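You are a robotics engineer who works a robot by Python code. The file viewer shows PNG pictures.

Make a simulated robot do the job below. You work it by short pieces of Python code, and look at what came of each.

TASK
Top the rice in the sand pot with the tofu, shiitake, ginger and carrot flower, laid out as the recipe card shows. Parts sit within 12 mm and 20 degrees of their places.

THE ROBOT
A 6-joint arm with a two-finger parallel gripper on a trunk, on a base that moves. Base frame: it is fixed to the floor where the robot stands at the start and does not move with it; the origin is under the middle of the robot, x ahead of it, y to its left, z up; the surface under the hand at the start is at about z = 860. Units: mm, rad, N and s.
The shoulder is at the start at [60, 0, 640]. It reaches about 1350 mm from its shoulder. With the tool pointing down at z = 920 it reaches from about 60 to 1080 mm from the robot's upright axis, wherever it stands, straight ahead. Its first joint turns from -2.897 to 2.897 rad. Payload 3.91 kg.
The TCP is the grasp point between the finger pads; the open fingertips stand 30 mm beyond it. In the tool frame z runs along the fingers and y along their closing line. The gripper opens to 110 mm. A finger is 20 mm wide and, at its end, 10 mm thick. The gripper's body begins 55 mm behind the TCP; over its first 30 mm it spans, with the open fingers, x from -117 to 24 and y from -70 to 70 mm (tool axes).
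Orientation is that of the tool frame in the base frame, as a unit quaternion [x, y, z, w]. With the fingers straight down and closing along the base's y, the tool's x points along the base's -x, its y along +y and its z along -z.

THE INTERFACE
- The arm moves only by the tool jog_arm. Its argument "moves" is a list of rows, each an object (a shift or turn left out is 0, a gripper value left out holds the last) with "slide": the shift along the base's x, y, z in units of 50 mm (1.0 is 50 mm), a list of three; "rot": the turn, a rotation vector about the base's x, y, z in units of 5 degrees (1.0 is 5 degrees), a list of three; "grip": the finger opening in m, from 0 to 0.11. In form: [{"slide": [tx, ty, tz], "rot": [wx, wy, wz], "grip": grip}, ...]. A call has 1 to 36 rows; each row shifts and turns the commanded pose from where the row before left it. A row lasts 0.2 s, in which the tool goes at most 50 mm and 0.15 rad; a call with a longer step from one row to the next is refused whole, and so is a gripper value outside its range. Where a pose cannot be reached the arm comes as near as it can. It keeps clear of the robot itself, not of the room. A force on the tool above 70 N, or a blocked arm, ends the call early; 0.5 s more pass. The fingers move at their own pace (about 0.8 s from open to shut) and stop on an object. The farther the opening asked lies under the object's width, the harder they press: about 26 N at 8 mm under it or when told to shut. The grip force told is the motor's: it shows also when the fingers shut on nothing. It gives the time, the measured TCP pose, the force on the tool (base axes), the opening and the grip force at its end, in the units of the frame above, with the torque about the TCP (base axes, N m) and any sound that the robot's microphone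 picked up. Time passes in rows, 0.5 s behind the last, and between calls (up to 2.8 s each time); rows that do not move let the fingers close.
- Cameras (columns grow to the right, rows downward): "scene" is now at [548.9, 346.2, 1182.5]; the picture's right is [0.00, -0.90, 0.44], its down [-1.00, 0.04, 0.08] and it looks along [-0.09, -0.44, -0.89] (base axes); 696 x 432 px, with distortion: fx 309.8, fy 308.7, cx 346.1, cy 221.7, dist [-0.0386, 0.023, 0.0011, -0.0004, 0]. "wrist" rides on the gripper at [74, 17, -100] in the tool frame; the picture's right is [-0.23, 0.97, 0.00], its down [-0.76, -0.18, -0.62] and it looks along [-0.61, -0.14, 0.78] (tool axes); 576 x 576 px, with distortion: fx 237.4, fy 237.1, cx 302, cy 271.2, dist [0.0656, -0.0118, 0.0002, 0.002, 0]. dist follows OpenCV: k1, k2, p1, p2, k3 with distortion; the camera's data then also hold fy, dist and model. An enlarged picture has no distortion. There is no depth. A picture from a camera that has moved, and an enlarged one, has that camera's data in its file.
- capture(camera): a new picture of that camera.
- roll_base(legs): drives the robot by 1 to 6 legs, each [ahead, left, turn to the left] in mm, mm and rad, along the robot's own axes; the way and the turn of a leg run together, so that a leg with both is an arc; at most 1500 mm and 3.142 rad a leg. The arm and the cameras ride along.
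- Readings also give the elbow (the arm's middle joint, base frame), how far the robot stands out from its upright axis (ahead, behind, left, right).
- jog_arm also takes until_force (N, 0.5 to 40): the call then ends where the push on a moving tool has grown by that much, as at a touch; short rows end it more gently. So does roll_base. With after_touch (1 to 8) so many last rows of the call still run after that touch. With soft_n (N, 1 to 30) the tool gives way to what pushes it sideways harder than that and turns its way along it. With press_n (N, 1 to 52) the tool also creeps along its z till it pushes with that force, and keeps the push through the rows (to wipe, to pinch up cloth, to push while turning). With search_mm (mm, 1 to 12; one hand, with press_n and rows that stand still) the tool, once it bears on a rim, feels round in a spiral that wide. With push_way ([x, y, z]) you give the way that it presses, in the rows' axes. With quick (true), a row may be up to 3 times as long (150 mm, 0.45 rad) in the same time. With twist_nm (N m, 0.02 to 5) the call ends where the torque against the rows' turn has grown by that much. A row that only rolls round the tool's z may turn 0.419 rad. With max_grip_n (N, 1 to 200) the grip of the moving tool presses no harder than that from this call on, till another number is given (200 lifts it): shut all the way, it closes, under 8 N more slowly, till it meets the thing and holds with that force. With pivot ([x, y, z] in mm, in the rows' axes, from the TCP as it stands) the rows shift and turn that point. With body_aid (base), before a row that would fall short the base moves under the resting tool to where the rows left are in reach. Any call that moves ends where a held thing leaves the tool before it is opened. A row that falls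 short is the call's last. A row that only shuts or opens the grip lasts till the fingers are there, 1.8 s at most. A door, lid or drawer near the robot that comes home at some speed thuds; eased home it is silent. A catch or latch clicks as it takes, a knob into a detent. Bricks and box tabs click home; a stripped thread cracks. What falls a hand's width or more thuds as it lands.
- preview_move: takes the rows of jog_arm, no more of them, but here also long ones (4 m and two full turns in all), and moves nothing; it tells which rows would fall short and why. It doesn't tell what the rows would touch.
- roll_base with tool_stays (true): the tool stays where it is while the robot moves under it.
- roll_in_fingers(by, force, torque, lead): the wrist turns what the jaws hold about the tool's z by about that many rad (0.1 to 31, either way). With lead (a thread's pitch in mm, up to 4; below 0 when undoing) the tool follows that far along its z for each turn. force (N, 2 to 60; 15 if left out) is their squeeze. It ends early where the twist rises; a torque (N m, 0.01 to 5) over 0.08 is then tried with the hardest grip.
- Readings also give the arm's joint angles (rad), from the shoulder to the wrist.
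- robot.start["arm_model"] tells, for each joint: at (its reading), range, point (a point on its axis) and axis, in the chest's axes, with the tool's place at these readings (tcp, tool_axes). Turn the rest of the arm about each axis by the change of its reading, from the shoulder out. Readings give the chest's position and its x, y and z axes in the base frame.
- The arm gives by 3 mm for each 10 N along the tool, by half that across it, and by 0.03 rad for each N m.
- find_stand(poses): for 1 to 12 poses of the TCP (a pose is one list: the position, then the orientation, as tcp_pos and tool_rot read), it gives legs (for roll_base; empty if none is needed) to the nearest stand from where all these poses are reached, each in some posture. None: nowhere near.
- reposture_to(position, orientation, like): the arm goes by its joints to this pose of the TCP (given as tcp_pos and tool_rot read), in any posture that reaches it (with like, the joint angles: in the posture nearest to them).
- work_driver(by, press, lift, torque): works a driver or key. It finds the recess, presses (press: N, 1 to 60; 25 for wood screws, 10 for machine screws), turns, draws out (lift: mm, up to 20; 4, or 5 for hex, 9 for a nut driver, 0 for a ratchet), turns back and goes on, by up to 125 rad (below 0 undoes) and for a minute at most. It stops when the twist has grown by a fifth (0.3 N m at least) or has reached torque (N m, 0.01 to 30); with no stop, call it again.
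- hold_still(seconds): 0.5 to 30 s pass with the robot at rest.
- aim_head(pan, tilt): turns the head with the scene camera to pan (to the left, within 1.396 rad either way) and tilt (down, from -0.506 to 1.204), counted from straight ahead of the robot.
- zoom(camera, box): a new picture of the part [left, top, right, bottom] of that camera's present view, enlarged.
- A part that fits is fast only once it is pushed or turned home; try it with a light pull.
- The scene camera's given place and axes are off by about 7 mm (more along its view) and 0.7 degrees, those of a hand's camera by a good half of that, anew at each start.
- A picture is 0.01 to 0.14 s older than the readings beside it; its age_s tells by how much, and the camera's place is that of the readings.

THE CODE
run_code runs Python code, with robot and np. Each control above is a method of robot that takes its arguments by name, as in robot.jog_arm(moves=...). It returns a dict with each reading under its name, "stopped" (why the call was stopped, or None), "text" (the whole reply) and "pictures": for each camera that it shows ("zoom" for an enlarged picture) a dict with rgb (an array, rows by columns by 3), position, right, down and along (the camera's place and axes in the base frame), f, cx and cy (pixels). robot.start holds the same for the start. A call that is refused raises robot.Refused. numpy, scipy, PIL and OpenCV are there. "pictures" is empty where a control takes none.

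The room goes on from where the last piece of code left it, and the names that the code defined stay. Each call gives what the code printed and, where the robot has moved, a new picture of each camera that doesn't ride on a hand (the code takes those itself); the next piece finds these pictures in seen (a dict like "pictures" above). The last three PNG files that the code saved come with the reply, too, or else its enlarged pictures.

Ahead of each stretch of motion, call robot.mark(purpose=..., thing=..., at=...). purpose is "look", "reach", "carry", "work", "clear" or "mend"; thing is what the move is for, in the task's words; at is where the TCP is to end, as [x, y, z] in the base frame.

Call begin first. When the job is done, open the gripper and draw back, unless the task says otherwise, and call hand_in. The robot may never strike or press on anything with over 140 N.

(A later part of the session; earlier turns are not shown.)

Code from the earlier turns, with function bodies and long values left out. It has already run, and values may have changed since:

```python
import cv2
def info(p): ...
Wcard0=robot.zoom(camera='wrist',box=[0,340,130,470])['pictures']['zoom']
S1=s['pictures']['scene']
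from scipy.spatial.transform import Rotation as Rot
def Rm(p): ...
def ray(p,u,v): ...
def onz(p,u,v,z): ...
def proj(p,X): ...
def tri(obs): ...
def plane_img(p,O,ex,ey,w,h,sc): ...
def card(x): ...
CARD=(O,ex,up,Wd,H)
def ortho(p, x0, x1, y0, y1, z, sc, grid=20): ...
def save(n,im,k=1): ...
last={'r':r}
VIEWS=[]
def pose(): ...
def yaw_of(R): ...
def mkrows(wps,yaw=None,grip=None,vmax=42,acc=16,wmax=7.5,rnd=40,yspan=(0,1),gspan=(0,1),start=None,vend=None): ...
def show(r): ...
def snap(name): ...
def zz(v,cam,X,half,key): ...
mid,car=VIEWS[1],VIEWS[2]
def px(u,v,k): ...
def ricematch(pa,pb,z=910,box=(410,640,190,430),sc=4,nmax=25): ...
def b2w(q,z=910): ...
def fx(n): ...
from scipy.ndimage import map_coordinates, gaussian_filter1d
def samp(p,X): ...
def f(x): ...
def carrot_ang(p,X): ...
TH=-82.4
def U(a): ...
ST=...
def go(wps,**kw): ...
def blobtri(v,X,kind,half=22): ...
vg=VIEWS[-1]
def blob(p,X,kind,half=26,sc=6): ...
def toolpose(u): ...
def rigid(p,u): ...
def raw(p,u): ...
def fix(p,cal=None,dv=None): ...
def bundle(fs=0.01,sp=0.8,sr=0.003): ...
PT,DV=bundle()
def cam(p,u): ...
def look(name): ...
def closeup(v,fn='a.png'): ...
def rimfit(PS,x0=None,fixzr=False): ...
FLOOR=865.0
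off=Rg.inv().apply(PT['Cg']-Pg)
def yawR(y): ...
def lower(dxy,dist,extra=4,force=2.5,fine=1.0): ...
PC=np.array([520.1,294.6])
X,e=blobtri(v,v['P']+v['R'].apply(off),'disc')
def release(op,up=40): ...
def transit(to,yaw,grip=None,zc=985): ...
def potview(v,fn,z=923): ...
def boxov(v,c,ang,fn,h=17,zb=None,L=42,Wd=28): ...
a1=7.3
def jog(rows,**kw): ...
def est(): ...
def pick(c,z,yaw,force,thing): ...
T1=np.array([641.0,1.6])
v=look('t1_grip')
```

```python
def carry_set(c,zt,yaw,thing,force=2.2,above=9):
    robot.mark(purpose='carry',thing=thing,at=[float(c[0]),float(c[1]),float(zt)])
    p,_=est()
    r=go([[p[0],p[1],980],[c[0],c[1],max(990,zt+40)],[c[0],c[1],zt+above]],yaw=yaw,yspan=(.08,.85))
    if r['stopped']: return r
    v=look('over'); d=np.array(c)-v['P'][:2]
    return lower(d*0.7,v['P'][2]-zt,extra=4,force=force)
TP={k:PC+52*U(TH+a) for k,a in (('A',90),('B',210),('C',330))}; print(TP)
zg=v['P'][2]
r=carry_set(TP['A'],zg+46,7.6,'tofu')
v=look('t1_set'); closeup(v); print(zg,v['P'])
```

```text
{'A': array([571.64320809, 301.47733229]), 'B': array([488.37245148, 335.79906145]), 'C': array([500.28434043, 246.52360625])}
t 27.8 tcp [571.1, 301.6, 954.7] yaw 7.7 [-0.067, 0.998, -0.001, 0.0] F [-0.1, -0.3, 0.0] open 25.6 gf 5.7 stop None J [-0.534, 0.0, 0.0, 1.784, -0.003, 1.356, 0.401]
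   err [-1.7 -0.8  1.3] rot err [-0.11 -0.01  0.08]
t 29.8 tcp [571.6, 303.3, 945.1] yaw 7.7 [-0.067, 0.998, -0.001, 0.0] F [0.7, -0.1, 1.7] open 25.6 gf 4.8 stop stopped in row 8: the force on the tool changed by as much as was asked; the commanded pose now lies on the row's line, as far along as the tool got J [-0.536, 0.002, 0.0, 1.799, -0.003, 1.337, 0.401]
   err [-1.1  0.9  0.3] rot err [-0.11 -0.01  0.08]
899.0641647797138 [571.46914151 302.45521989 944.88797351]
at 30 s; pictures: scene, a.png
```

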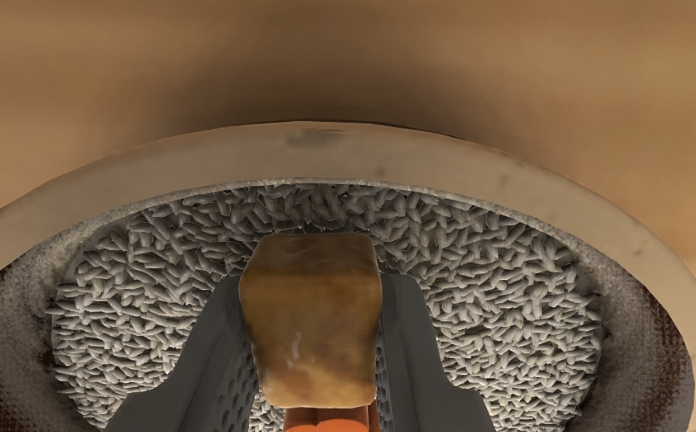

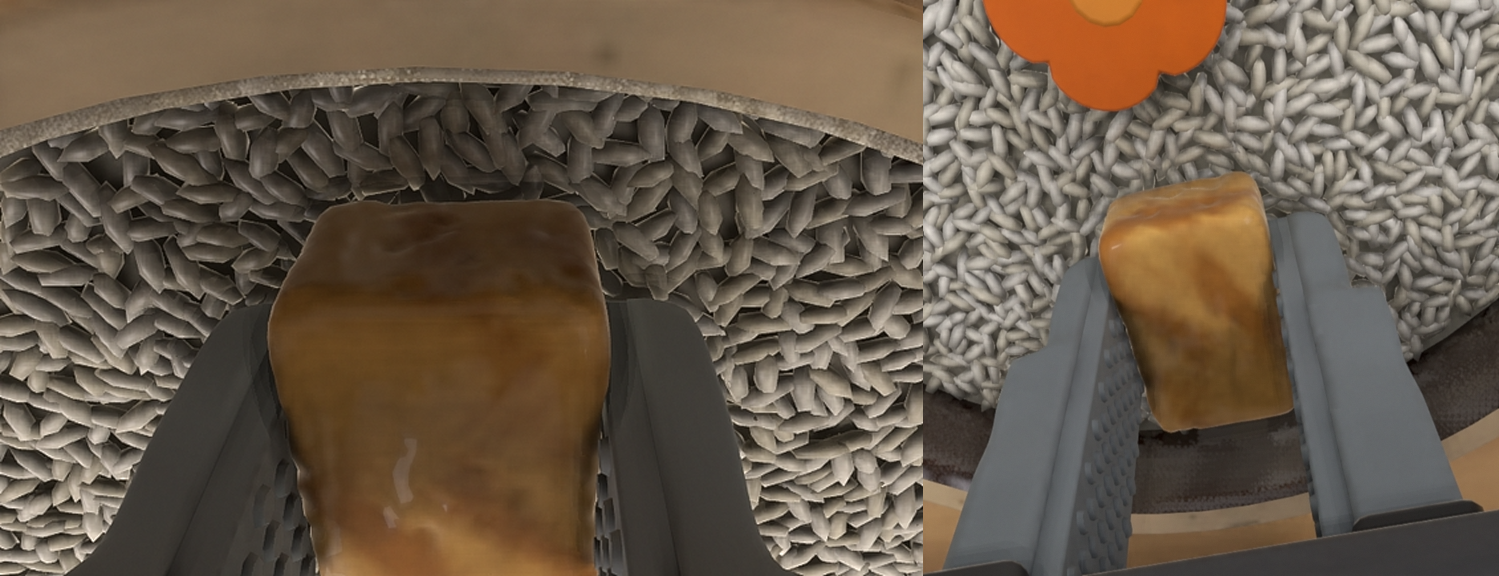

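```python
release(42)
v=look('t1_done'); potview(v,'a.png',z=930)
T2=np.array([624.5,-110.8]); a2=-14
robot.mark(purpose='reach',thing='tofu',at=[T2[0],T2[1],899.])
transit([T2[0],T2[1],940],a2)
v=look('t2_over'); boxov(v,T2,a2,'b.png',h=19,L=40,Wd=26.5); save('c.png',v['wrist']['rgb'],1.5)
zz(v,'wrist',[540,-170,875],120,'w1')
```

```text
t 31.6 tcp [572.2, 301.2, 985.1] yaw 7.7 [-0.067, 0.998, -0.001, 0.0] F [-0.1, -0.2, 0.9] open 41.2 gf 0.0 stop None J [-0.536, -0.005, 0.0, 1.733, -0.003, 1.412, 0.401]
   err [-0.5 -1.2  0.3] rot err [-0.11 -0.01  0.08]
t 35.1 tcp [622.9, -110.0, 940.5] yaw -14.0 [0.122, 0.992, -0.002, 0.002] F [0.2, -0.5, -0.4] open 41.2 gf 0.1 stop None J [0.194, -0.03, 0.0, 1.843, -0.003, 1.323, 0.052]
   err [-2.7 -0.2  1.1] rot err [-0.26 -0.2  -0.02]
at 35 s; pictures: scene, a.png, b.png, c.png
```

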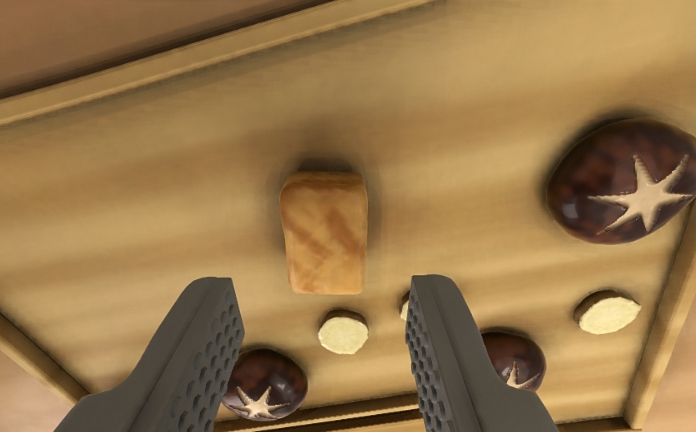

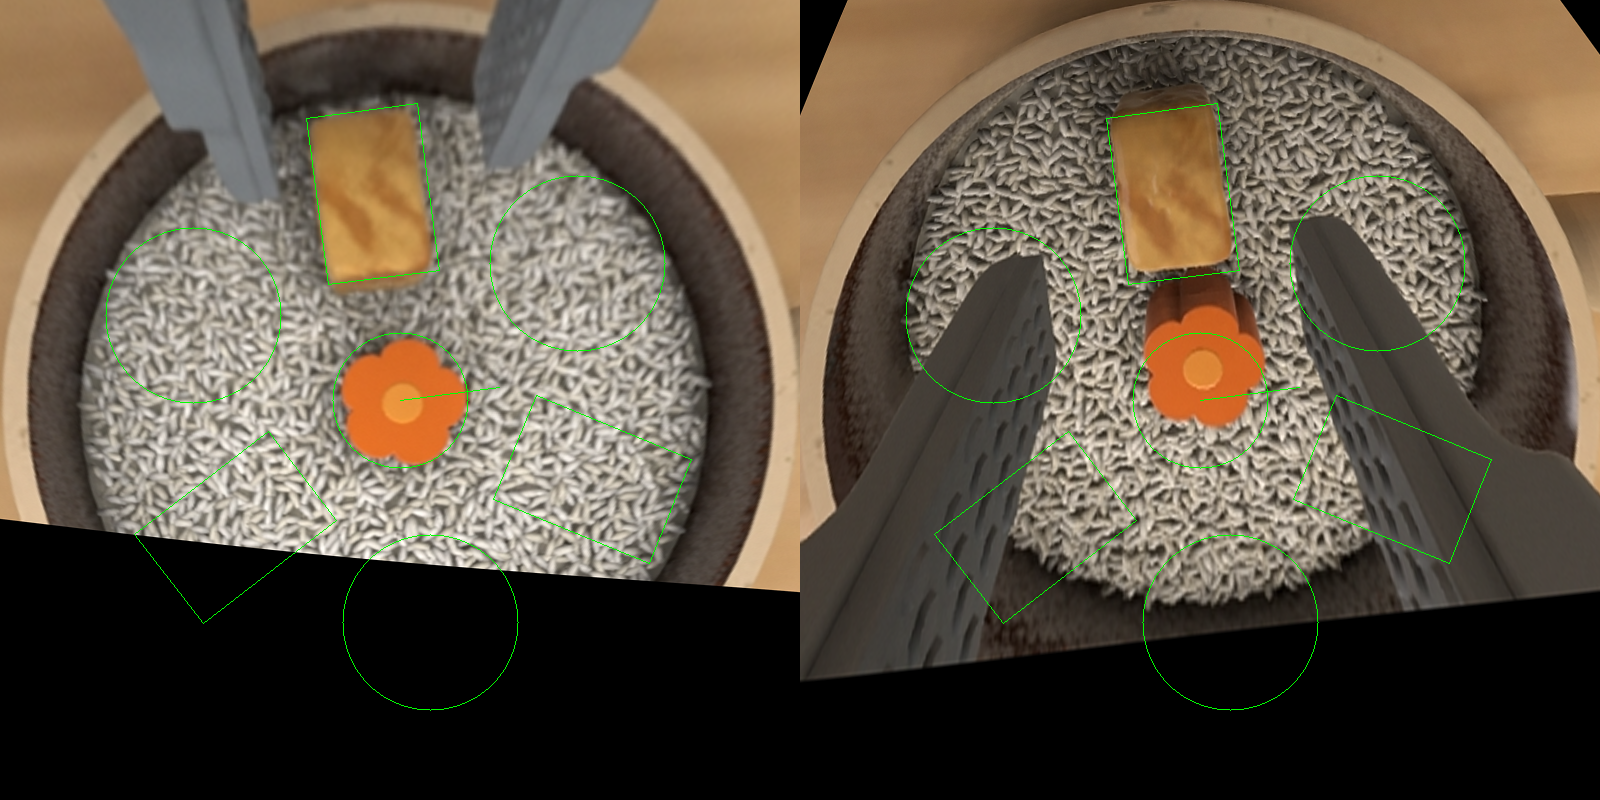

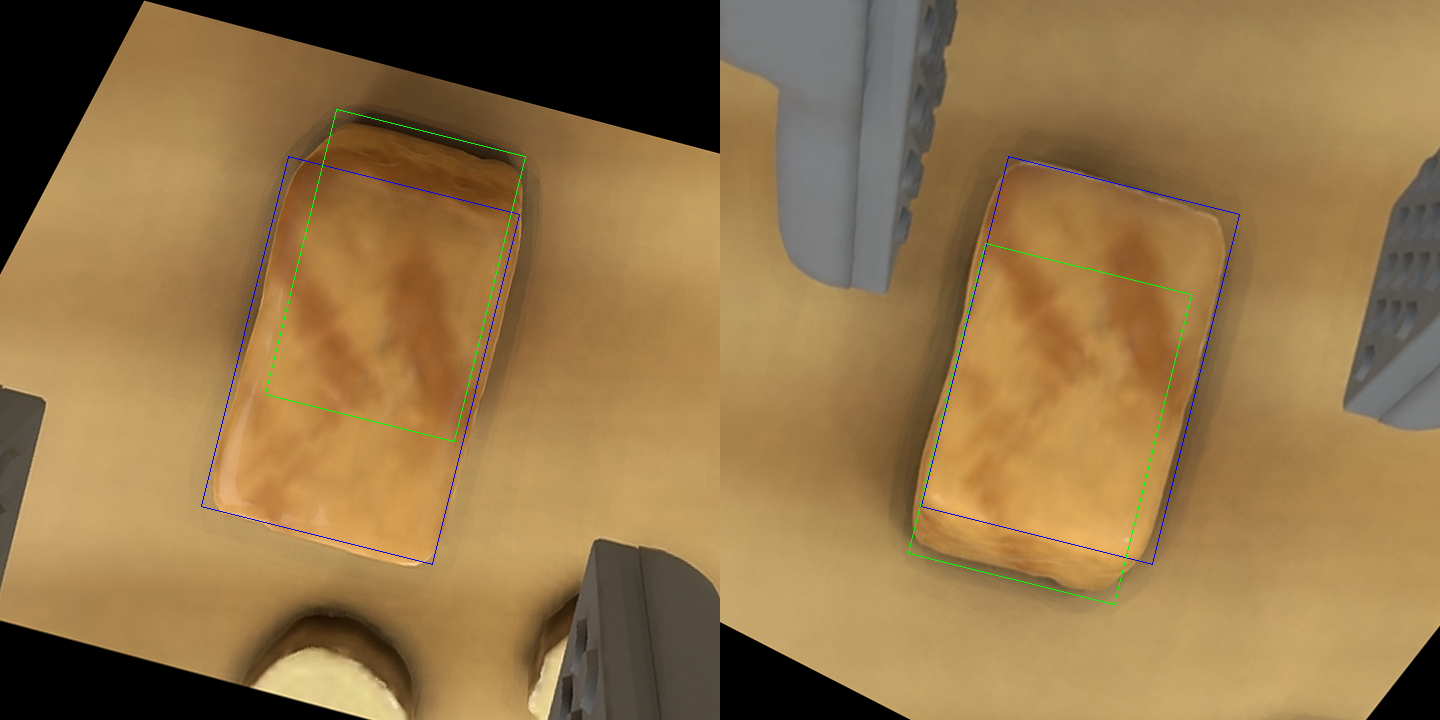

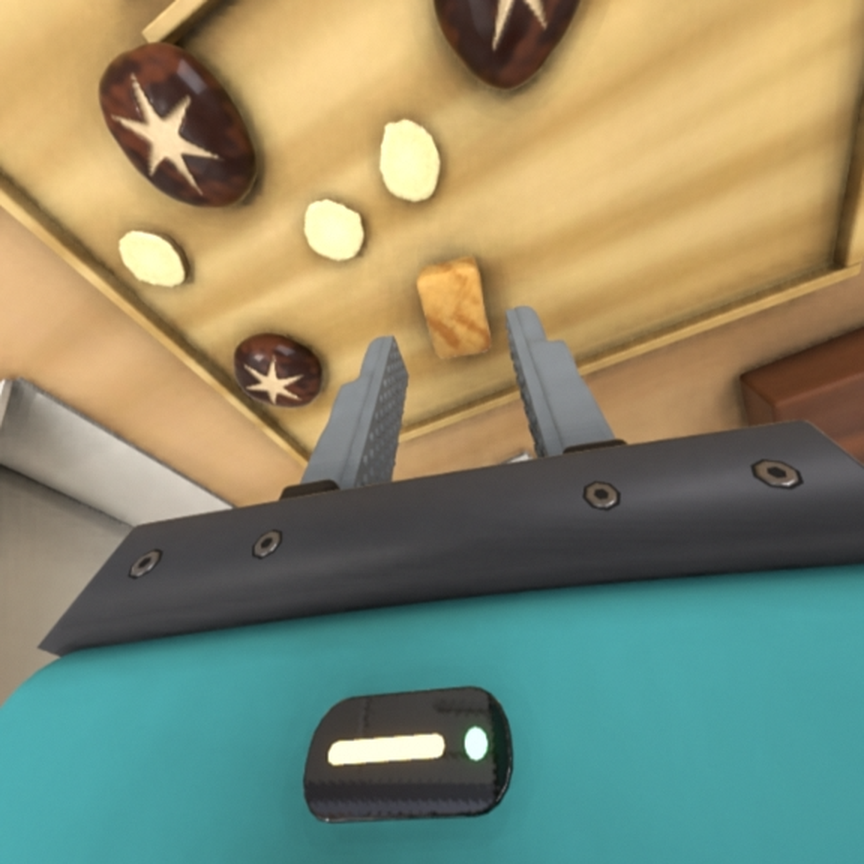

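```python
T2=np.array([624.3,-110.9])
r=pick(T2,899,-14,4,'tofu')
v=look('t2_grip'); closeup(v,'a.png'); zg=v['P'][2]
assert 23<r['opening']<28
offs=Rot.from_euler('z',67.6+14,degrees=True).apply(np.r_[T2-v['P'][:2],0])[:2]; print(offs)
r=carry_set(TP['C']-offs*0.5,zg+46,67.6,'tofu')
v=look('t2_set'); closeup(v,'b.png'); print(zg,v['P'])
```

```text
t 36.4 tcp [623.9, -111.9, 897.7] yaw -14.0 [0.122, 0.992, -0.002, 0.002] F [0.8, 0.4, -0.4] open 41.2 gf 0.0 stop None J [0.195, -0.014, 0.0, 1.906, -0.003, 1.246, 0.051]
   err [-1.7 -1.7 -0.7] rot err [-0.26 -0.2  -0.02]
t 38.3 tcp [622.9, -111.6, 898.7] yaw -14.1 [0.123, 0.992, 0.0, 0.001] F [0.6, 0.3, 0.9] open 25.8 gf 4.9 stop None J [0.195, -0.017, 0.0, 1.906, -0.002, 1.244, 0.051]
   err [-2.7 -1.4  0.3] rot err [-0.01 -0.11 -0.14]
[-1.39332533  1.04597564]
t 43.0 tcp [500.9, 248.2, 953.2] yaw 67.4 [-0.555, 0.832, 0.0, 0.003] F [-0.5, 0.4, 0.4] open 25.8 gf 5.6 stop None J [-0.511, -0.148, 0.0, 1.937, 0.002, 1.346, -0.667]
   err [-1.4  1.5 -0.1] rot err [ 0.19 -0.29 -0.19]
t 44.9 tcp [500.7, 246.0, 944.7] yaw 67.4 [-0.555, 0.832, 0.0, 0.002] F [-0.3, -0.8, 0.6] open 25.8 gf 5.8 stop stopped in row 7: the force on the tool changed by as much as was asked; the commanded pose now lies on the row's line, as far along as the tool got J [-0.51, -0.148, 0.0, 1.953, 0.0, 1.332, -0.668]
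   err [-1.3  0.5  0.3] rot err [ 0.13 -0.19 -0.19]
898.7655976793261 [500.82490964 245.80136959 944.89614422]
at 45 s; pictures: scene, a.png, b.png
```

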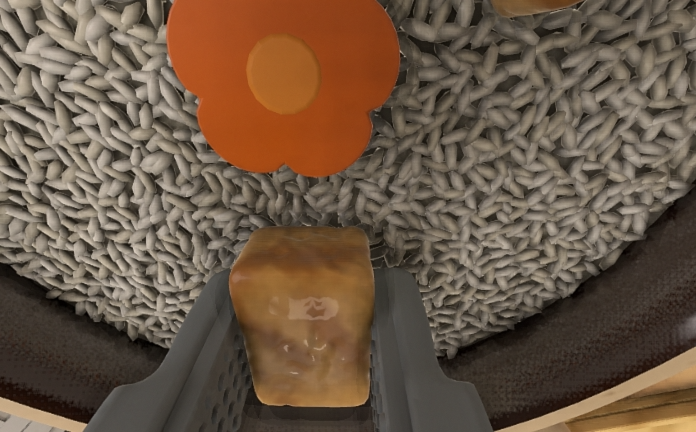

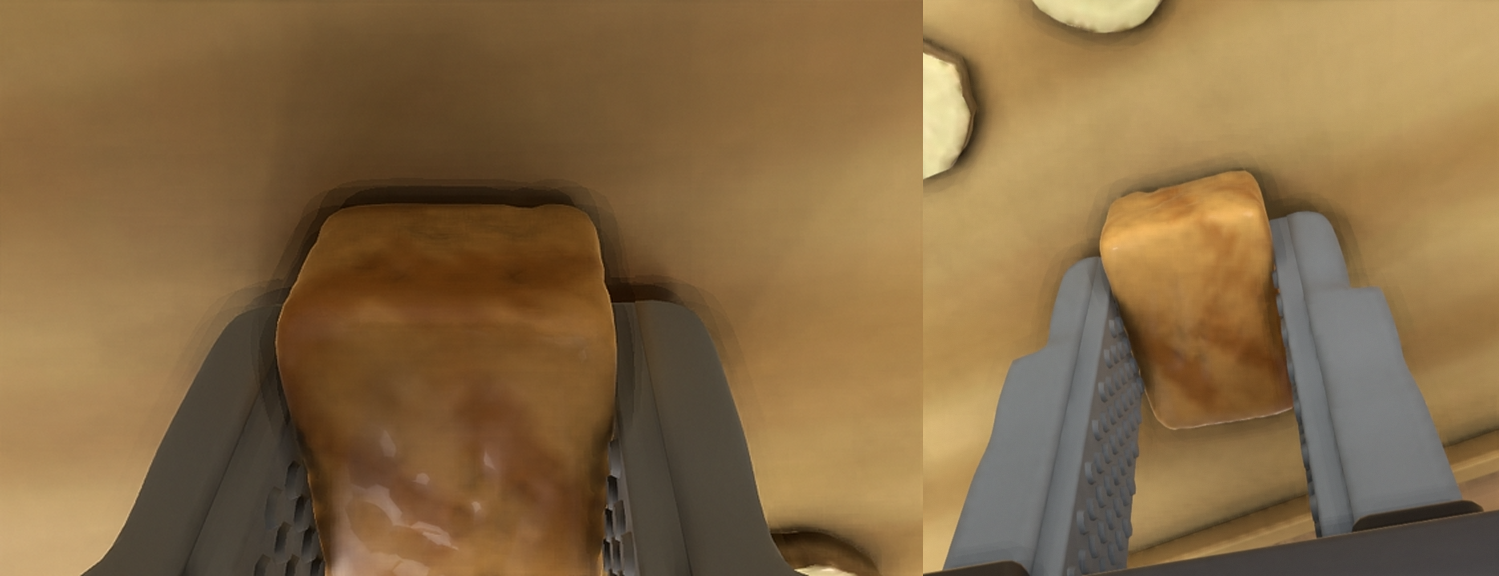

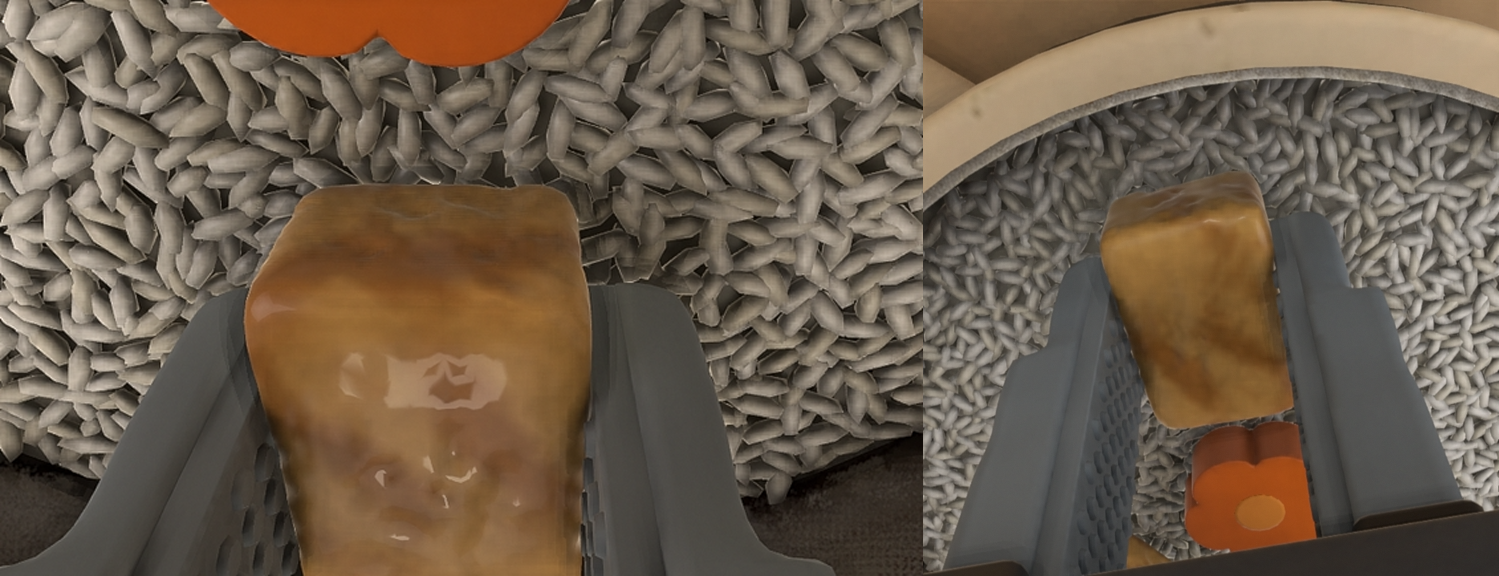

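```python
print(r['head pan, tilt'])
for u in VIEWS[-8:]: print(u['name'],u['rot'].inv().apply(u['scene']['position']-u['tcp']).round(1),u['rot'].inv().apply(u['scene']['along']).round(4))
release(40)
v=look('t2_done'); potview(v,'a.png',z=930)
T3=np.array([541.0,20.5]); a3=-71.6
robot.mark(purpose='reach',thing='tofu',at=[T3[0],T3[1],899.])
r=transit([T3[0],T3[1],945],a3); print(r['head pan, tilt'])
v=look('t3_over'); boxov(v,T3,a3,'b.png',h=19,L=40,Wd=26.5); save('c.png',v['wrist']['rgb'],1.5)
for u in VIEWS[-2:]: print(u['name'],u['rot'].inv().apply(u['scene']['position']-u['tcp']).round(1),u['rot'].inv().apply(u['scene']['along']).round(4))
```

```text
[-0.002, 0.497]
t1_grip [-60.5  -0.5 -32.1] [ 0.4773 -0.0005  0.8787]
over [-60.8   0.  -31.4] [ 0.4777 -0.0019  0.8786]
t1_set [-59.5  -1.  -31.5] [ 0.4772 -0.0017  0.8788]
t1_done [-59.8   0.9 -32. ] [ 0.4777 -0.0023  0.8786]
t2_over [-61.3  -0.9 -31.1] [0.4799 0.0001 0.8774]
t2_grip [-60.7  -0.4 -31.9] [ 0.4747 -0.0033  0.8802]
over [-59.4  -0.3 -31.7] [0.4779 0.0006 0.8784]
t2_set [-59.6   0.1 -31.7] [ 0.4776 -0.0003  0.8786]
t 46.8 tcp [499.5, 246.8, 985.5] yaw 67.4 [-0.555, 0.832, 0.0, 0.001] F [-0.5, -0.3, 0.4] open 39.7 gf 0.0 stop None J [-0.511, -0.157, 0.0, 1.887, 0.0, 1.407, -0.667]
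   err [-2.5  1.3  1.1] rot err [ 0.06 -0.1  -0.19]
t 53.1 tcp [539.9, 19.0, 943.9] yaw -71.6 [0.585, 0.811, -0.001, 0.0] F [-0.8, 0.1, 0.0] open 39.7 gf 0.0 stop None J [-0.04, -0.187, 0.0, 1.988, -0.002, 1.34, 1.29]
   err [-2.6 -1.8 -0.7] rot err [-0.09  0.07 -0.01]
[-0.002, 0.497]
t2_done [-59.4  -0.4 -31. ] [ 0.4768 -0.0009  0.879 ]
t3_over [-60.3   0.  -32.9] [ 0.4771 -0.0019  0.8788]
at 53 s; pictures: scene, a.png, b.png, c.png
```

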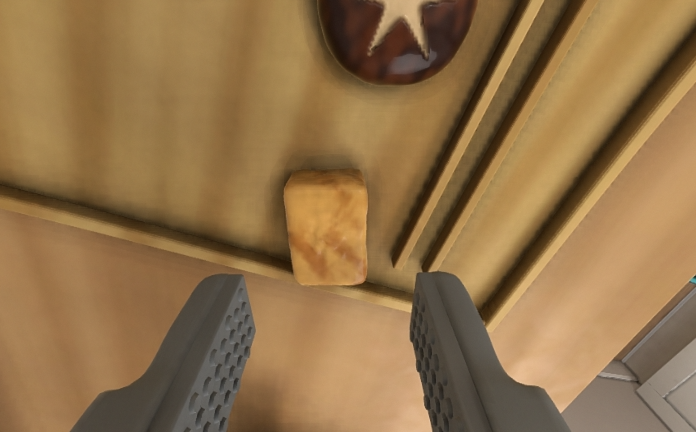

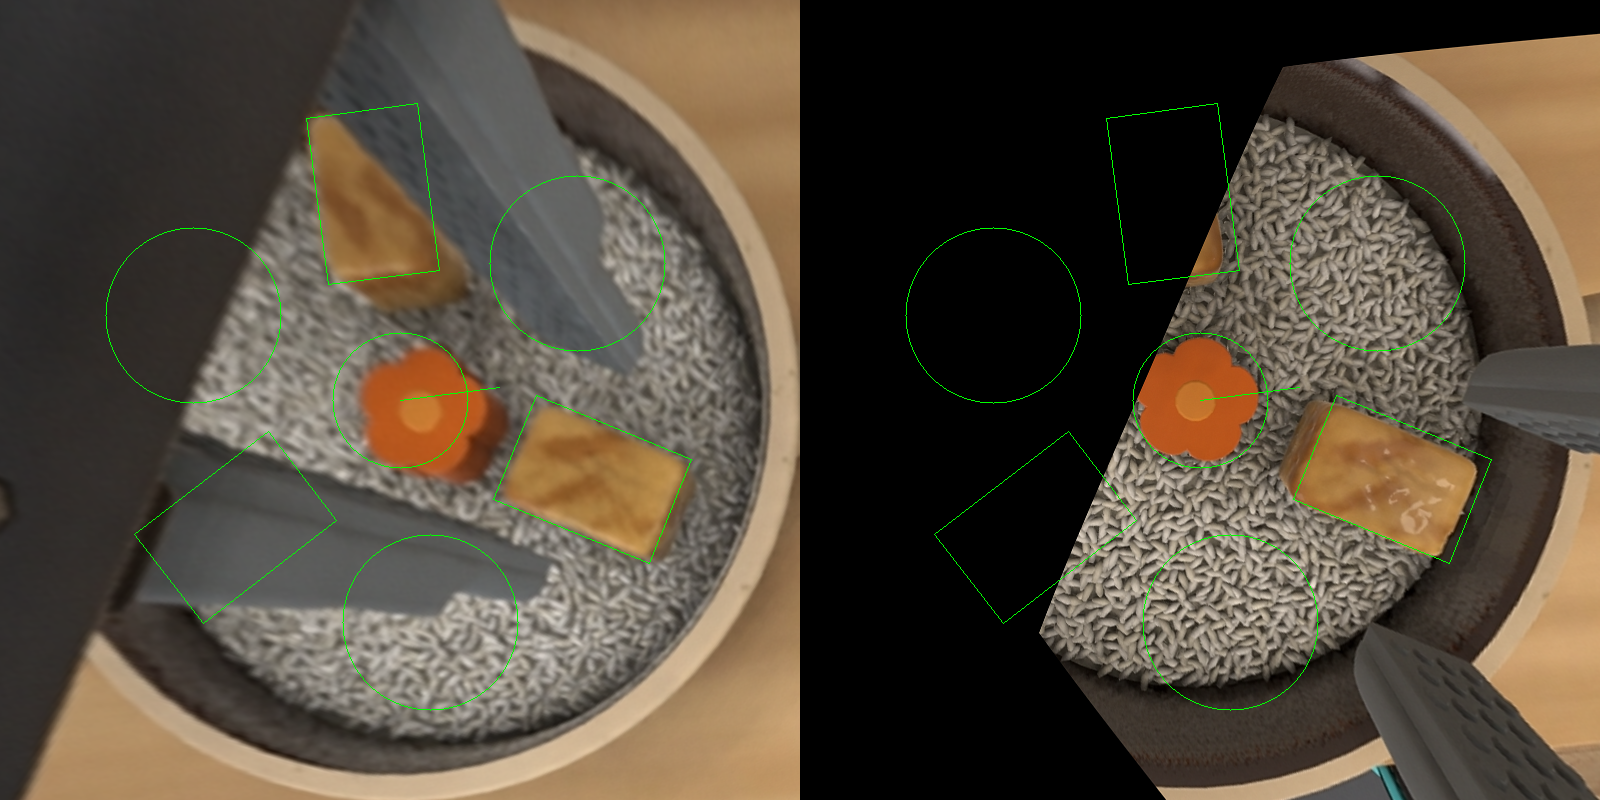

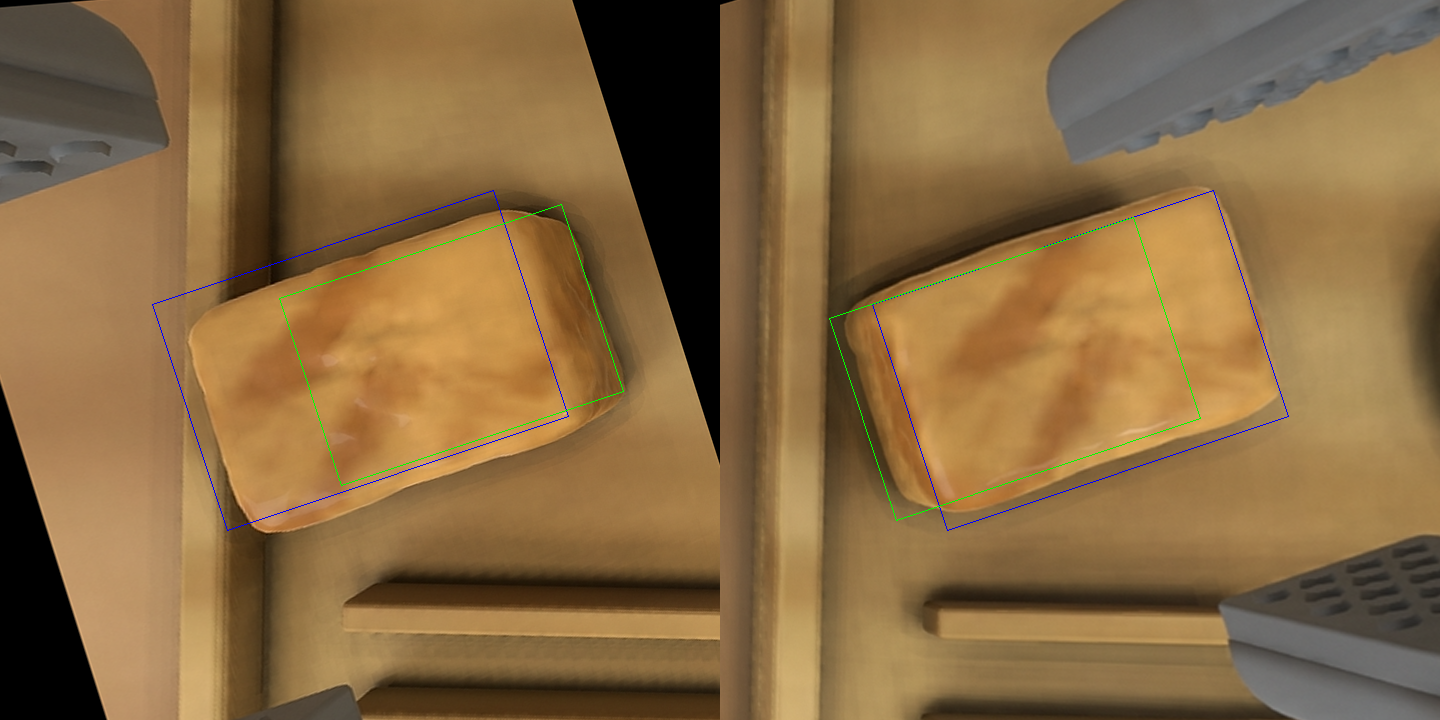

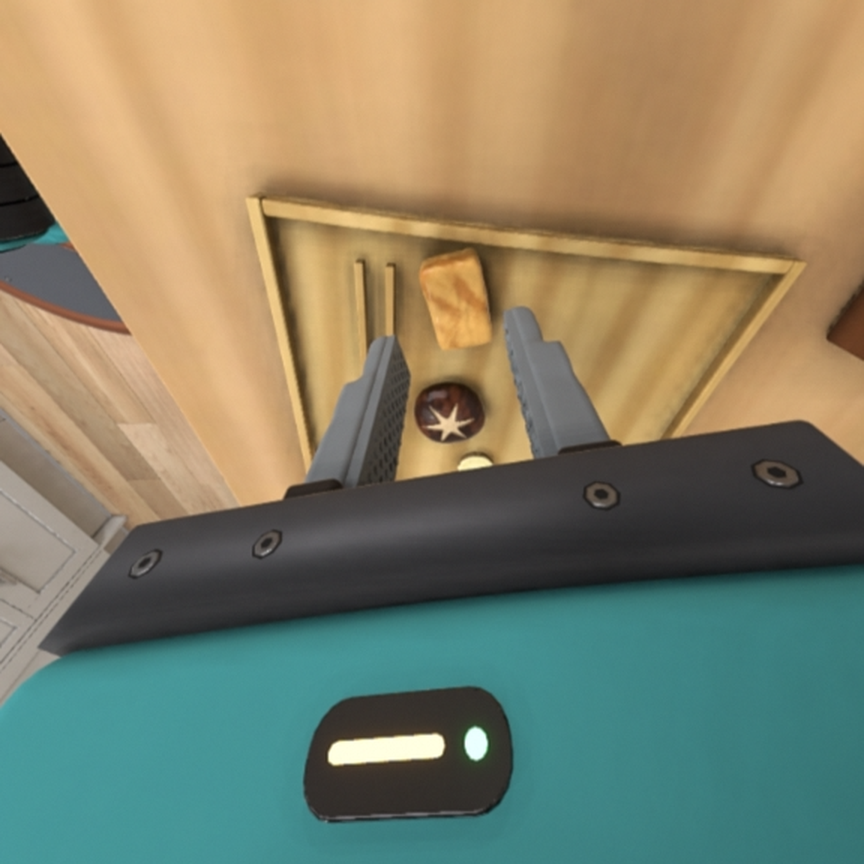

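```python
print(tri([(cam(vg['wrist'],vg),*px(830,102,1.5)),(cam(car['wrist'],car),*px(886,95,2)),(v['W'],*px(390,267,1.5))]))
def fingers(im,P,c,yaw,op,col=(255,0,0)):
    for s in (1,-1):
        q=[np.array(c[:2])+s*(op/2+t)*U(yaw+90)+w*U(yaw) for t,w in ((0,10),(11,10),(11,-10),(0,-10))]
        cv2.polylines(im,[np.array([P(x) for x in q])],True,col,1)
def plan_img(p,c,z,yaw,op,half=50,sc=7):
    im=ortho(p,c[0]-half,c[0]+half,c[1]-half,c[1]+half,z,sc,10).copy()
    P=lambda q:(int(round((c[1]+half-q[1])*sc)),int(round((c[0]+half-q[0])*sc)))
    fingers(im,P,c,yaw,op); cv2.circle(im,P(c),3,(255,0,0),-1); return im
save('a.png',np.hstack([plan_img(v['tW'],[542,20.3],871,-71.3,36),plan_img(cam(vg['wrist'],vg),[542,20.3],871,-71.3,36)]))
```

```text
(array([509.96928011,  32.13889354, 871.87739817]), [0.2, 0.3, 0.3])
at 53 s; pictures: a.png
```

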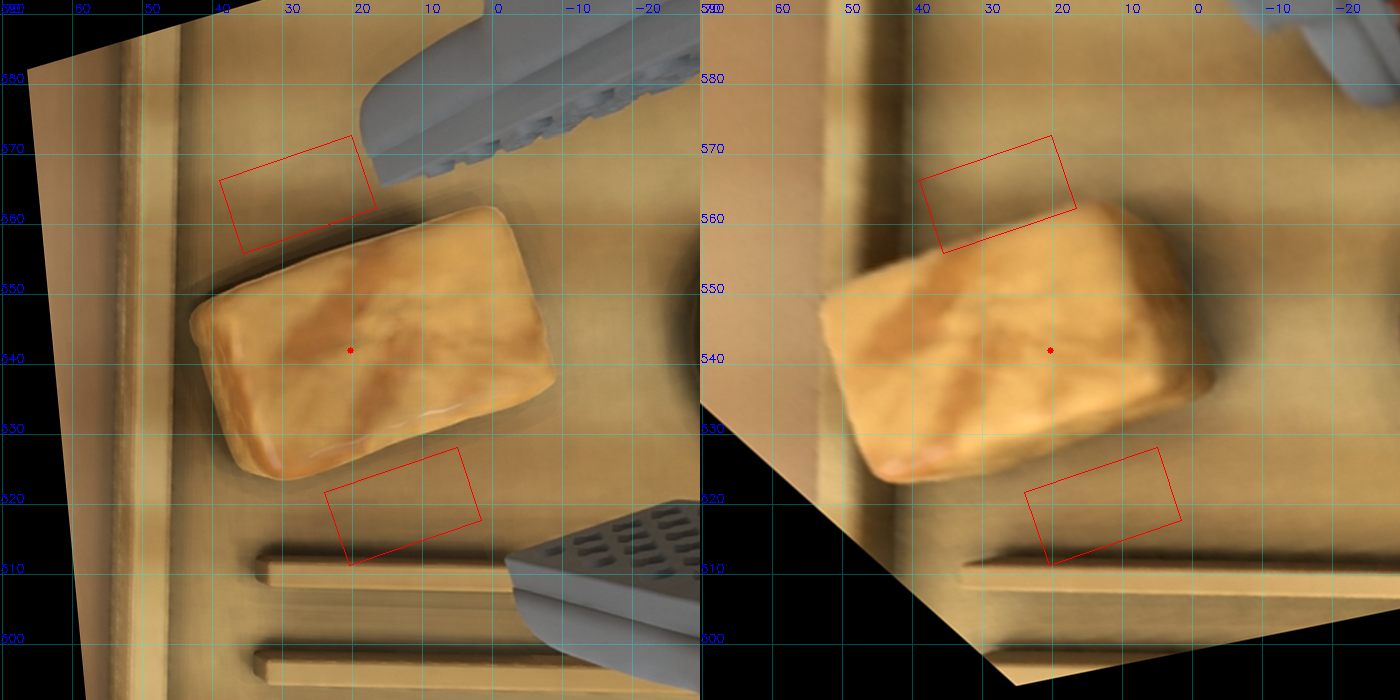

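```python
def pick(c,z,yaw,force,thing,op=None):
    last['thing']=thing
    robot.mark(purpose='reach',thing=thing,at=[float(c[0]),float(c[1]),float(z)])
    p,_=est()
    rows=mkrows([[c[0],c[1],z+(p[2]-z)*0.55],[c[0],c[1],z]],start=est(),yaw=yaw,grip=op,vmax=22,acc=9,yspan=(0,.5))
    r=jog(rows)
    if r['stopped'] or np.linalg.norm(r['ft_force'])>3: raise RuntimeError('contact')
    return jog([{'grip':0.0}],max_grip_n=force)
T3=np.array([542.2,19.8])
r=pick(T3,904.8,-71.3,4,'tofu',op=36)
v=look('t3_grip'); closeup(v,'a.png'); zg=v['P'][2]
assert 23<r['opening']<28
r=carry_set(TP['B'],zg+46,-52.4,'tofu')
v=look('t3_set'); closeup(v,'b.png'); print(zg,v['P'])
```

```text
t 54.6 tcp [540.9, 19.5, 904.8] yaw -71.6 [0.585, 0.811, -0.002, -0.001] F [-0.4, -0.7, 1.7] open 35.6 gf 0.0 stop None J [-0.04, -0.173, 0.0, 2.049, -0.002, 1.267, 1.29]
   err [-3.1 -0.8  0.3] rot err [-0.12  0.23 -0.31]
t 55.6 tcp [541.1, 19.8, 905.5] yaw -71.6 [0.585, 0.811, -0.002, -0.002] F [-0.8, -0.9, 0.4] open 25.4 gf 5.8 stop None J [-0.04, -0.171, 0.0, 2.047, -0.002, 1.269, 1.29]
   err [-2.9 -0.5  1. ] rot err [-0.05  0.32 -0.31]
t 58.7 tcp [488.1, 335.1, 960.7] yaw -52.5 [0.442, 0.897, -0.002, 0.0] F [0.7, 0.0, -0.7] open 25.4 gf 5.9 stop None J [-0.668, -0.084, 0.0, 1.861, -0.003, 1.367, 1.587]
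   err [-2.3 -1.2  0.5] rot err [-0.21  0.1  -0.06]
t 60.5 tcp [488.7, 336.8, 950.4] yaw -52.5 [0.442, 0.897, -0.002, 0.0] F [0.3, -1.0, 1.3] open 25.4 gf 5.7 stop stopped in row 6: the force on the tool changed by as much as was asked; the commanded pose now lies on the row's line, as far along as the tool got J [-0.668, -0.08, 0.0, 1.874, -0.003, 1.349, 1.585]
   err [-2.5  0.2  0.3] rot err [-0.21  0.1  -0.06]
905.5099062783771 [488.78266039 336.31970143 951.24158973]
at 60 s; pictures: scene, a.png, b.png
```

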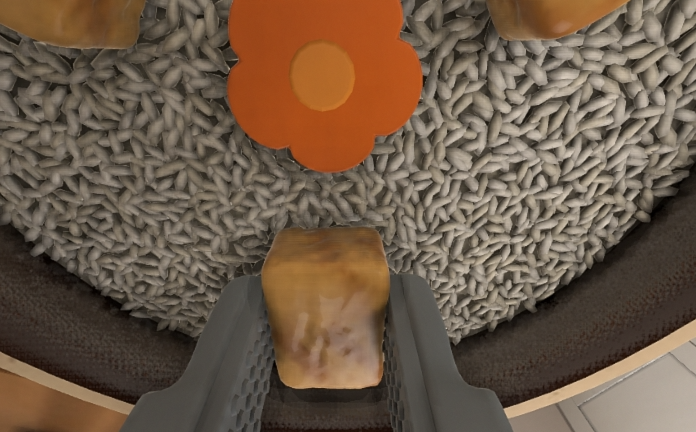

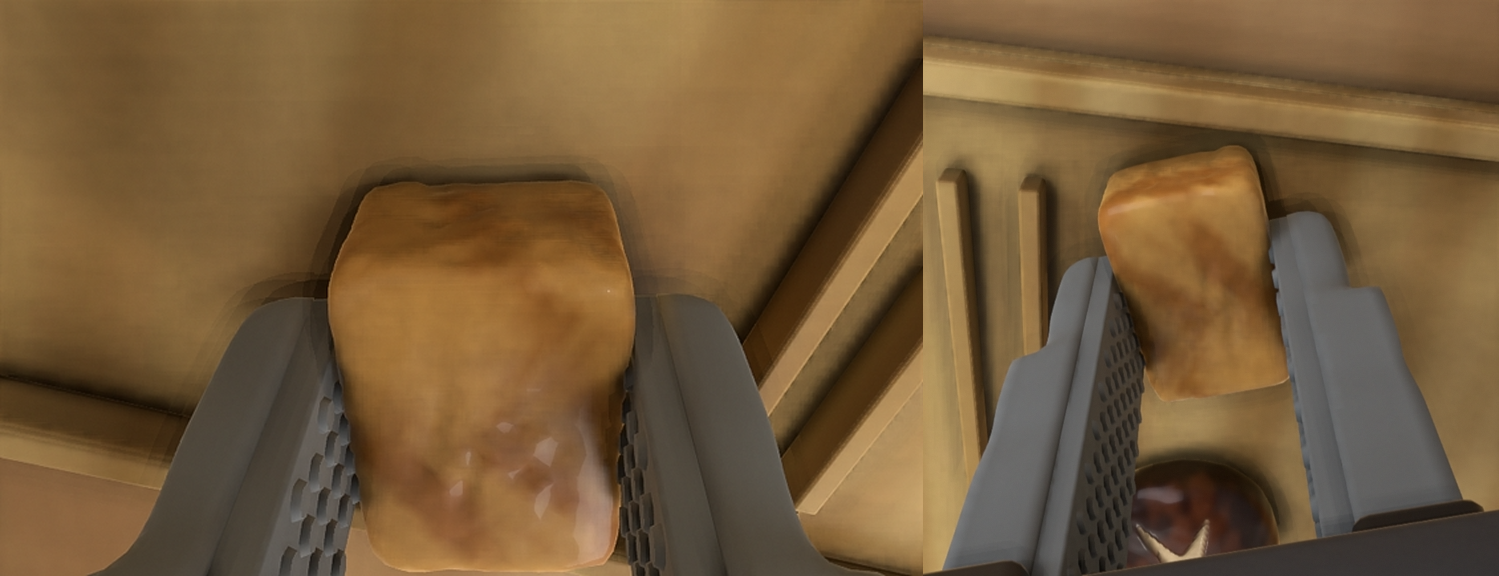

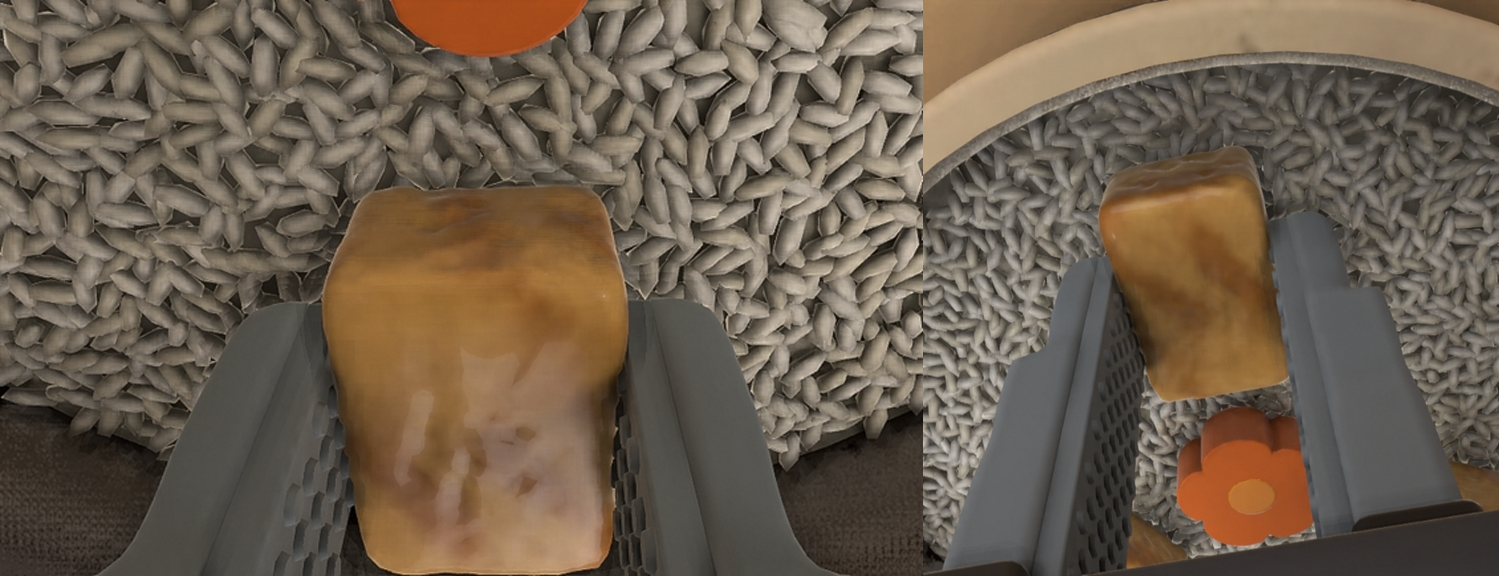

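```python
VN={u['name']:u for u in VIEWS}
u=VN['t2_over']; pw=cam(u['z']['w1'],u)
ims=[ortho(u['W'],490,660,-270,-20,872,4,10),ortho(VN['t2_grip']['W'],490,660,-270,-20,872,4,10)]
save('a.png',np.hstack(ims),0.95)
for k,X,kind in (('M2',[526,-170,882],'star'),('M3',PT['M3'],'star'),('M1',PT['M1'],'star'),('G1',PT['G1'],'ginger'),('G2',PT['G2'],'ginger'),('G3',PT['G3'],'ginger')):
    for n in ('t2_over','t2_grip','t3_over'):
        Y,im=blob(VN[n]['W'],X,kind)
        if Y is not None: print(k,n,Y.round(1))
def ginger_shape(p,X):
    Y,im=blob(p,X,'ginger',sc=8); an=np.radians(np.arange(0,360,3)); out=[]
    for a in an:
        rr=np.arange(6,17,.05); c,ok=samp(p,np.c_[Y[0]+rr*np.cos(a),Y[1]+rr*np.sin(a),np.full(len(rr),Y[2])])
        out.append(rr[np.argmin(gaussian_filter1d(c[:,2],4,order=1))])
    return Y,np.array(out)
GS={}
for k,p in (('G1',cam(vg['wrist'],vg)),('G2',pw),('G3',pw)):
    Y,rr=ginger_shape(p,PT[k]); GS[k]=rr; print(k,Y.round(1),'tip',3*np.argmax(gaussian_filter1d(rr,1,mode='wrap')),rr.max().round(1),rr.min().round(1), 'match',3*np.argmax([np.dot(np.roll(GS['G1']-GS['G1'].mean(),i),rr) for i in range(120)]))
# second card's near edge
print(onz(fx('S1'),*px(1290,545,2),863),onz(fx('S1'),*px(1275,538,2),863))
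S1f=fix(S1); B=onz(S1f,390,306,863); print(B,onz(S1f,384,227,863))
d=ray(S1f,502,229); 
for t in np.arange(500,760,40): print((S1f['position']+d*t).round())
```

```text
M2 t2_over [ 526.3 -168.4  882. ]
M2 t2_grip [ 526.7 -168.3  882. ]
M3 t2_over [ 615.4 -211.7  881.8]
M3 t2_grip [ 615.3 -211.5  881.8]
M1 t3_over [544.  -52.  882.1]
G1 t2_over [ 567.5 -101.1  869.9]
G1 t2_grip [ 567.7 -101.2  869.9]
G1 t3_over [565.3 -96.7 869.9]
G2 t2_over [ 572.8 -141.5  869.8]
G2 t2_grip [ 572.9 -141.6  869.8]
G3 t2_over [ 548.1 -218.   869.9]
G3 t2_grip [ 548.3 -217.7  869.9]
G1 [ 567.4 -100.8  869.9] tip 186 12.9 10.5 match 0
G2 [ 573.  -141.5  869.8] tip 90 13.3 10.8 match 264
G3 [ 548.3 -218.1  869.9] tip 282 13.1 10.7 match 96
[ 555.65863805 -347.94163234  863.        ] [ 558.02137215 -338.66355995  863.        ]
[ 559.98004793 -354.70237375  863.        ] [ 746.82985158 -339.85056477  863.        ]
[ 675. -175. 1148.]
[ 682. -214. 1142.]
[ 690. -253. 1136.]
[ 697. -292. 1130.]
[ 705. -331. 1124.]
[ 712. -369. 1118.]
[ 720. -408. 1112.]
at 60 s; pictures: a.png
```

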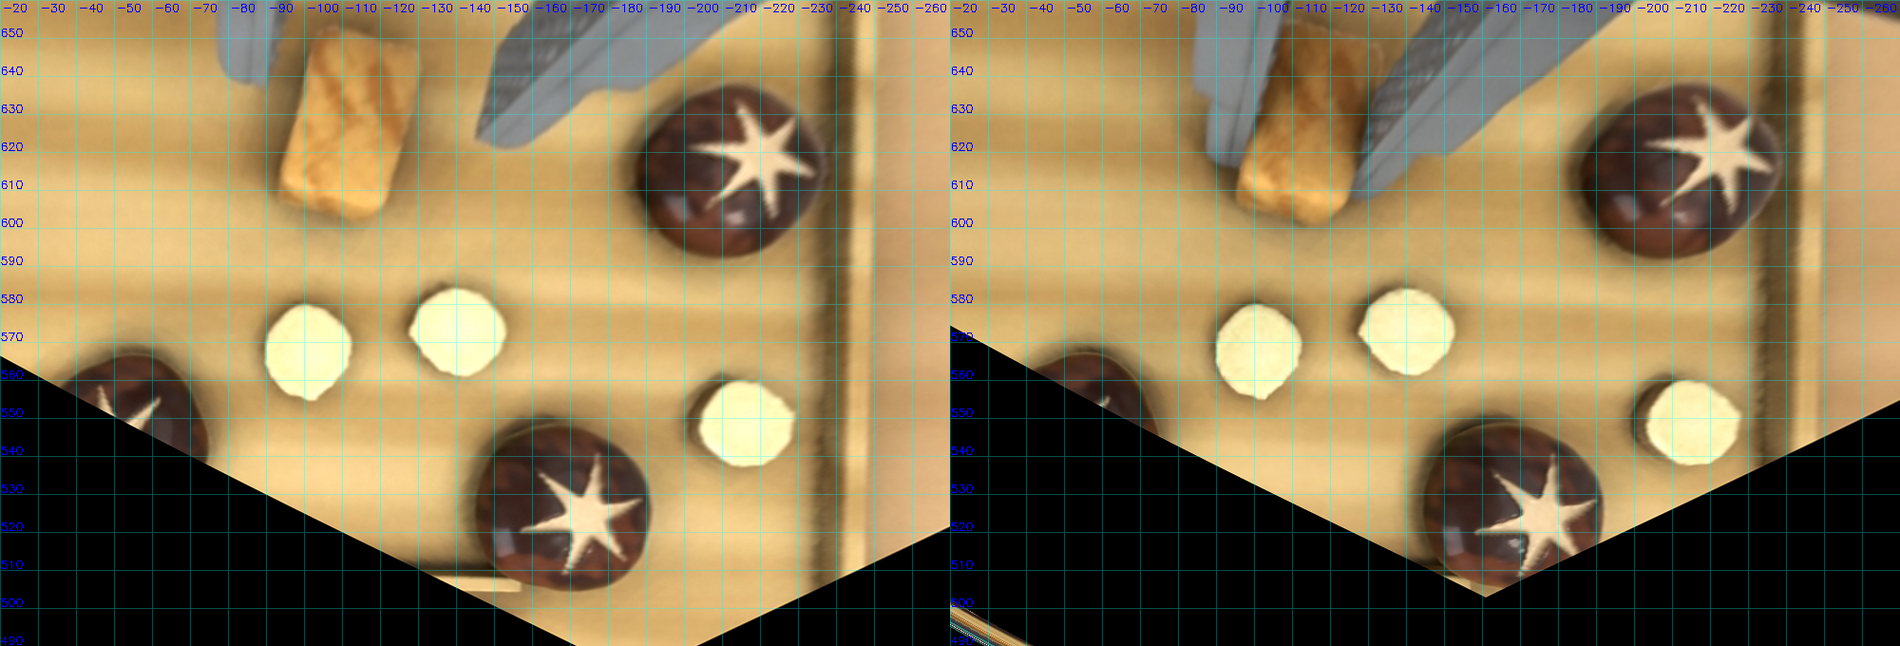

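```python
O,ex,up,Wd,H=CARD
cimg=plane_img(Wcard0,O+up*H*0.6+ex*Wd*0.55,ex,-up,Wd*.55,H*.7,6)
def outline(im,c,r0,r1,sx=1,sy=1):
    an=np.radians(np.arange(0,360,3)); out=[]
    g=im.astype(float)[...,1]
    for a in an:
        rr=np.linspace(r0,r1,200); val=map_coordinates(g,[c[1]-rr*np.sin(a)*sy,c[0]+rr*np.cos(a)*sx],order=1)
        out.append(rr[np.argmax(gaussian_filter1d(val,5,order=1)*(gaussian_filter1d(val,5)<135))])
    return np.array(out)
an=np.radians(np.arange(0,360,3))
def harm(rr): 
    return {k:(round(float(2*abs((rr*np.exp(1j*k*an)).mean())/rr.mean()*100),1),round(float(np.degrees(np.angle((rr*np.exp(1j*k*an)).mean()))/k))) for k in (2,3,4,5)}
for c in ((657,657),(992,659),(822,934)):
    rr=outline(cimg,c,58,85,690/660,1); print('card',rr.mean(),harm(rr))
def mush(p,X,z=871):
    im=ortho(p,X[0]-30,X[0]+30,X[1]-30,X[1]+30,z,8,0); rr=outline(im,(240,240),140,205)/8
    h=harm(rr); h={k:(a,(b+90)%(360//k)) for k,(a,b) in h.items()}; return im,rr.mean().round(1),h
T=[]
for k,p,X in (('M1',cam(vg['wrist'],vg),[544.1,-52]),('M2',pw,[526.4,-168.4]),('M2',cam(car['z']['w2'],car),[526.4,-168.4]),('M3',pw,[615.4,-211.6])):
    im,a,h=mush(p,X); print(k,a,h); T.append(im)
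cc=cv2.resize(cimg[657-100:657+100,657-104:657+104],(480,480),interpolation=cv2.INTER_CUBIC)
save('a.png',np.hstack([cc]+T),0.8)
def star_ang(p,X):
    a=np.radians(np.arange(0,360,2)); o=[]
    for rr in (6,7,8,9):
        c,ok=samp(p,np.c_[X[0]+rr*np.cos(a),X[1]+rr*np.sin(a),np.full(len(a),X[2]-0.5)]); o.append(c[:,1])
    return (np.degrees(np.angle((np.mean(o,0)*np.exp(6j*a)).mean()))/6)%60
print(star_ang(cam(vg['wrist'],vg),PT['M1']),star_ang(pw,[526.3,-168.4,882]),star_ang(pw,[615.4,-211.7,882]))
```

```text
card 74.05414572864323 {2: (0.7, -40), 3: (0.9, 37), 4: (1.9, -39), 5: (0.7, 7)}
card 74.3108040201005 {2: (0.5, -28), 3: (0.7, 38), 4: (2.0, -42), 5: (1.0, 3)}
card 73.92412060301507 {2: (0.5, -26), 3: (1.2, 40), 4: (1.9, -43), 5: (0.9, 9)}
M1 22.3 {2: (0.9, 138), 3: (1.5, 46), 4: (2.4, 66), 5: (1.0, 22)}
M2 23.2 {2: (4.2, 58), 3: (2.6, 79), 4: (2.7, 34), 5: (0.9, 41)}
M2 19.7 {2: (4.0, 22), 3: (5.5, 3), 4: (5.0, 51), 5: (0.3, 51)}
M3 21.1 {2: (4.8, 74), 3: (3.4, 46), 4: (4.1, 64), 5: (1.0, 64)}
17.12652663555912 44.10955986052795 18.739892262936657
at 60 s; pictures: a.png
```

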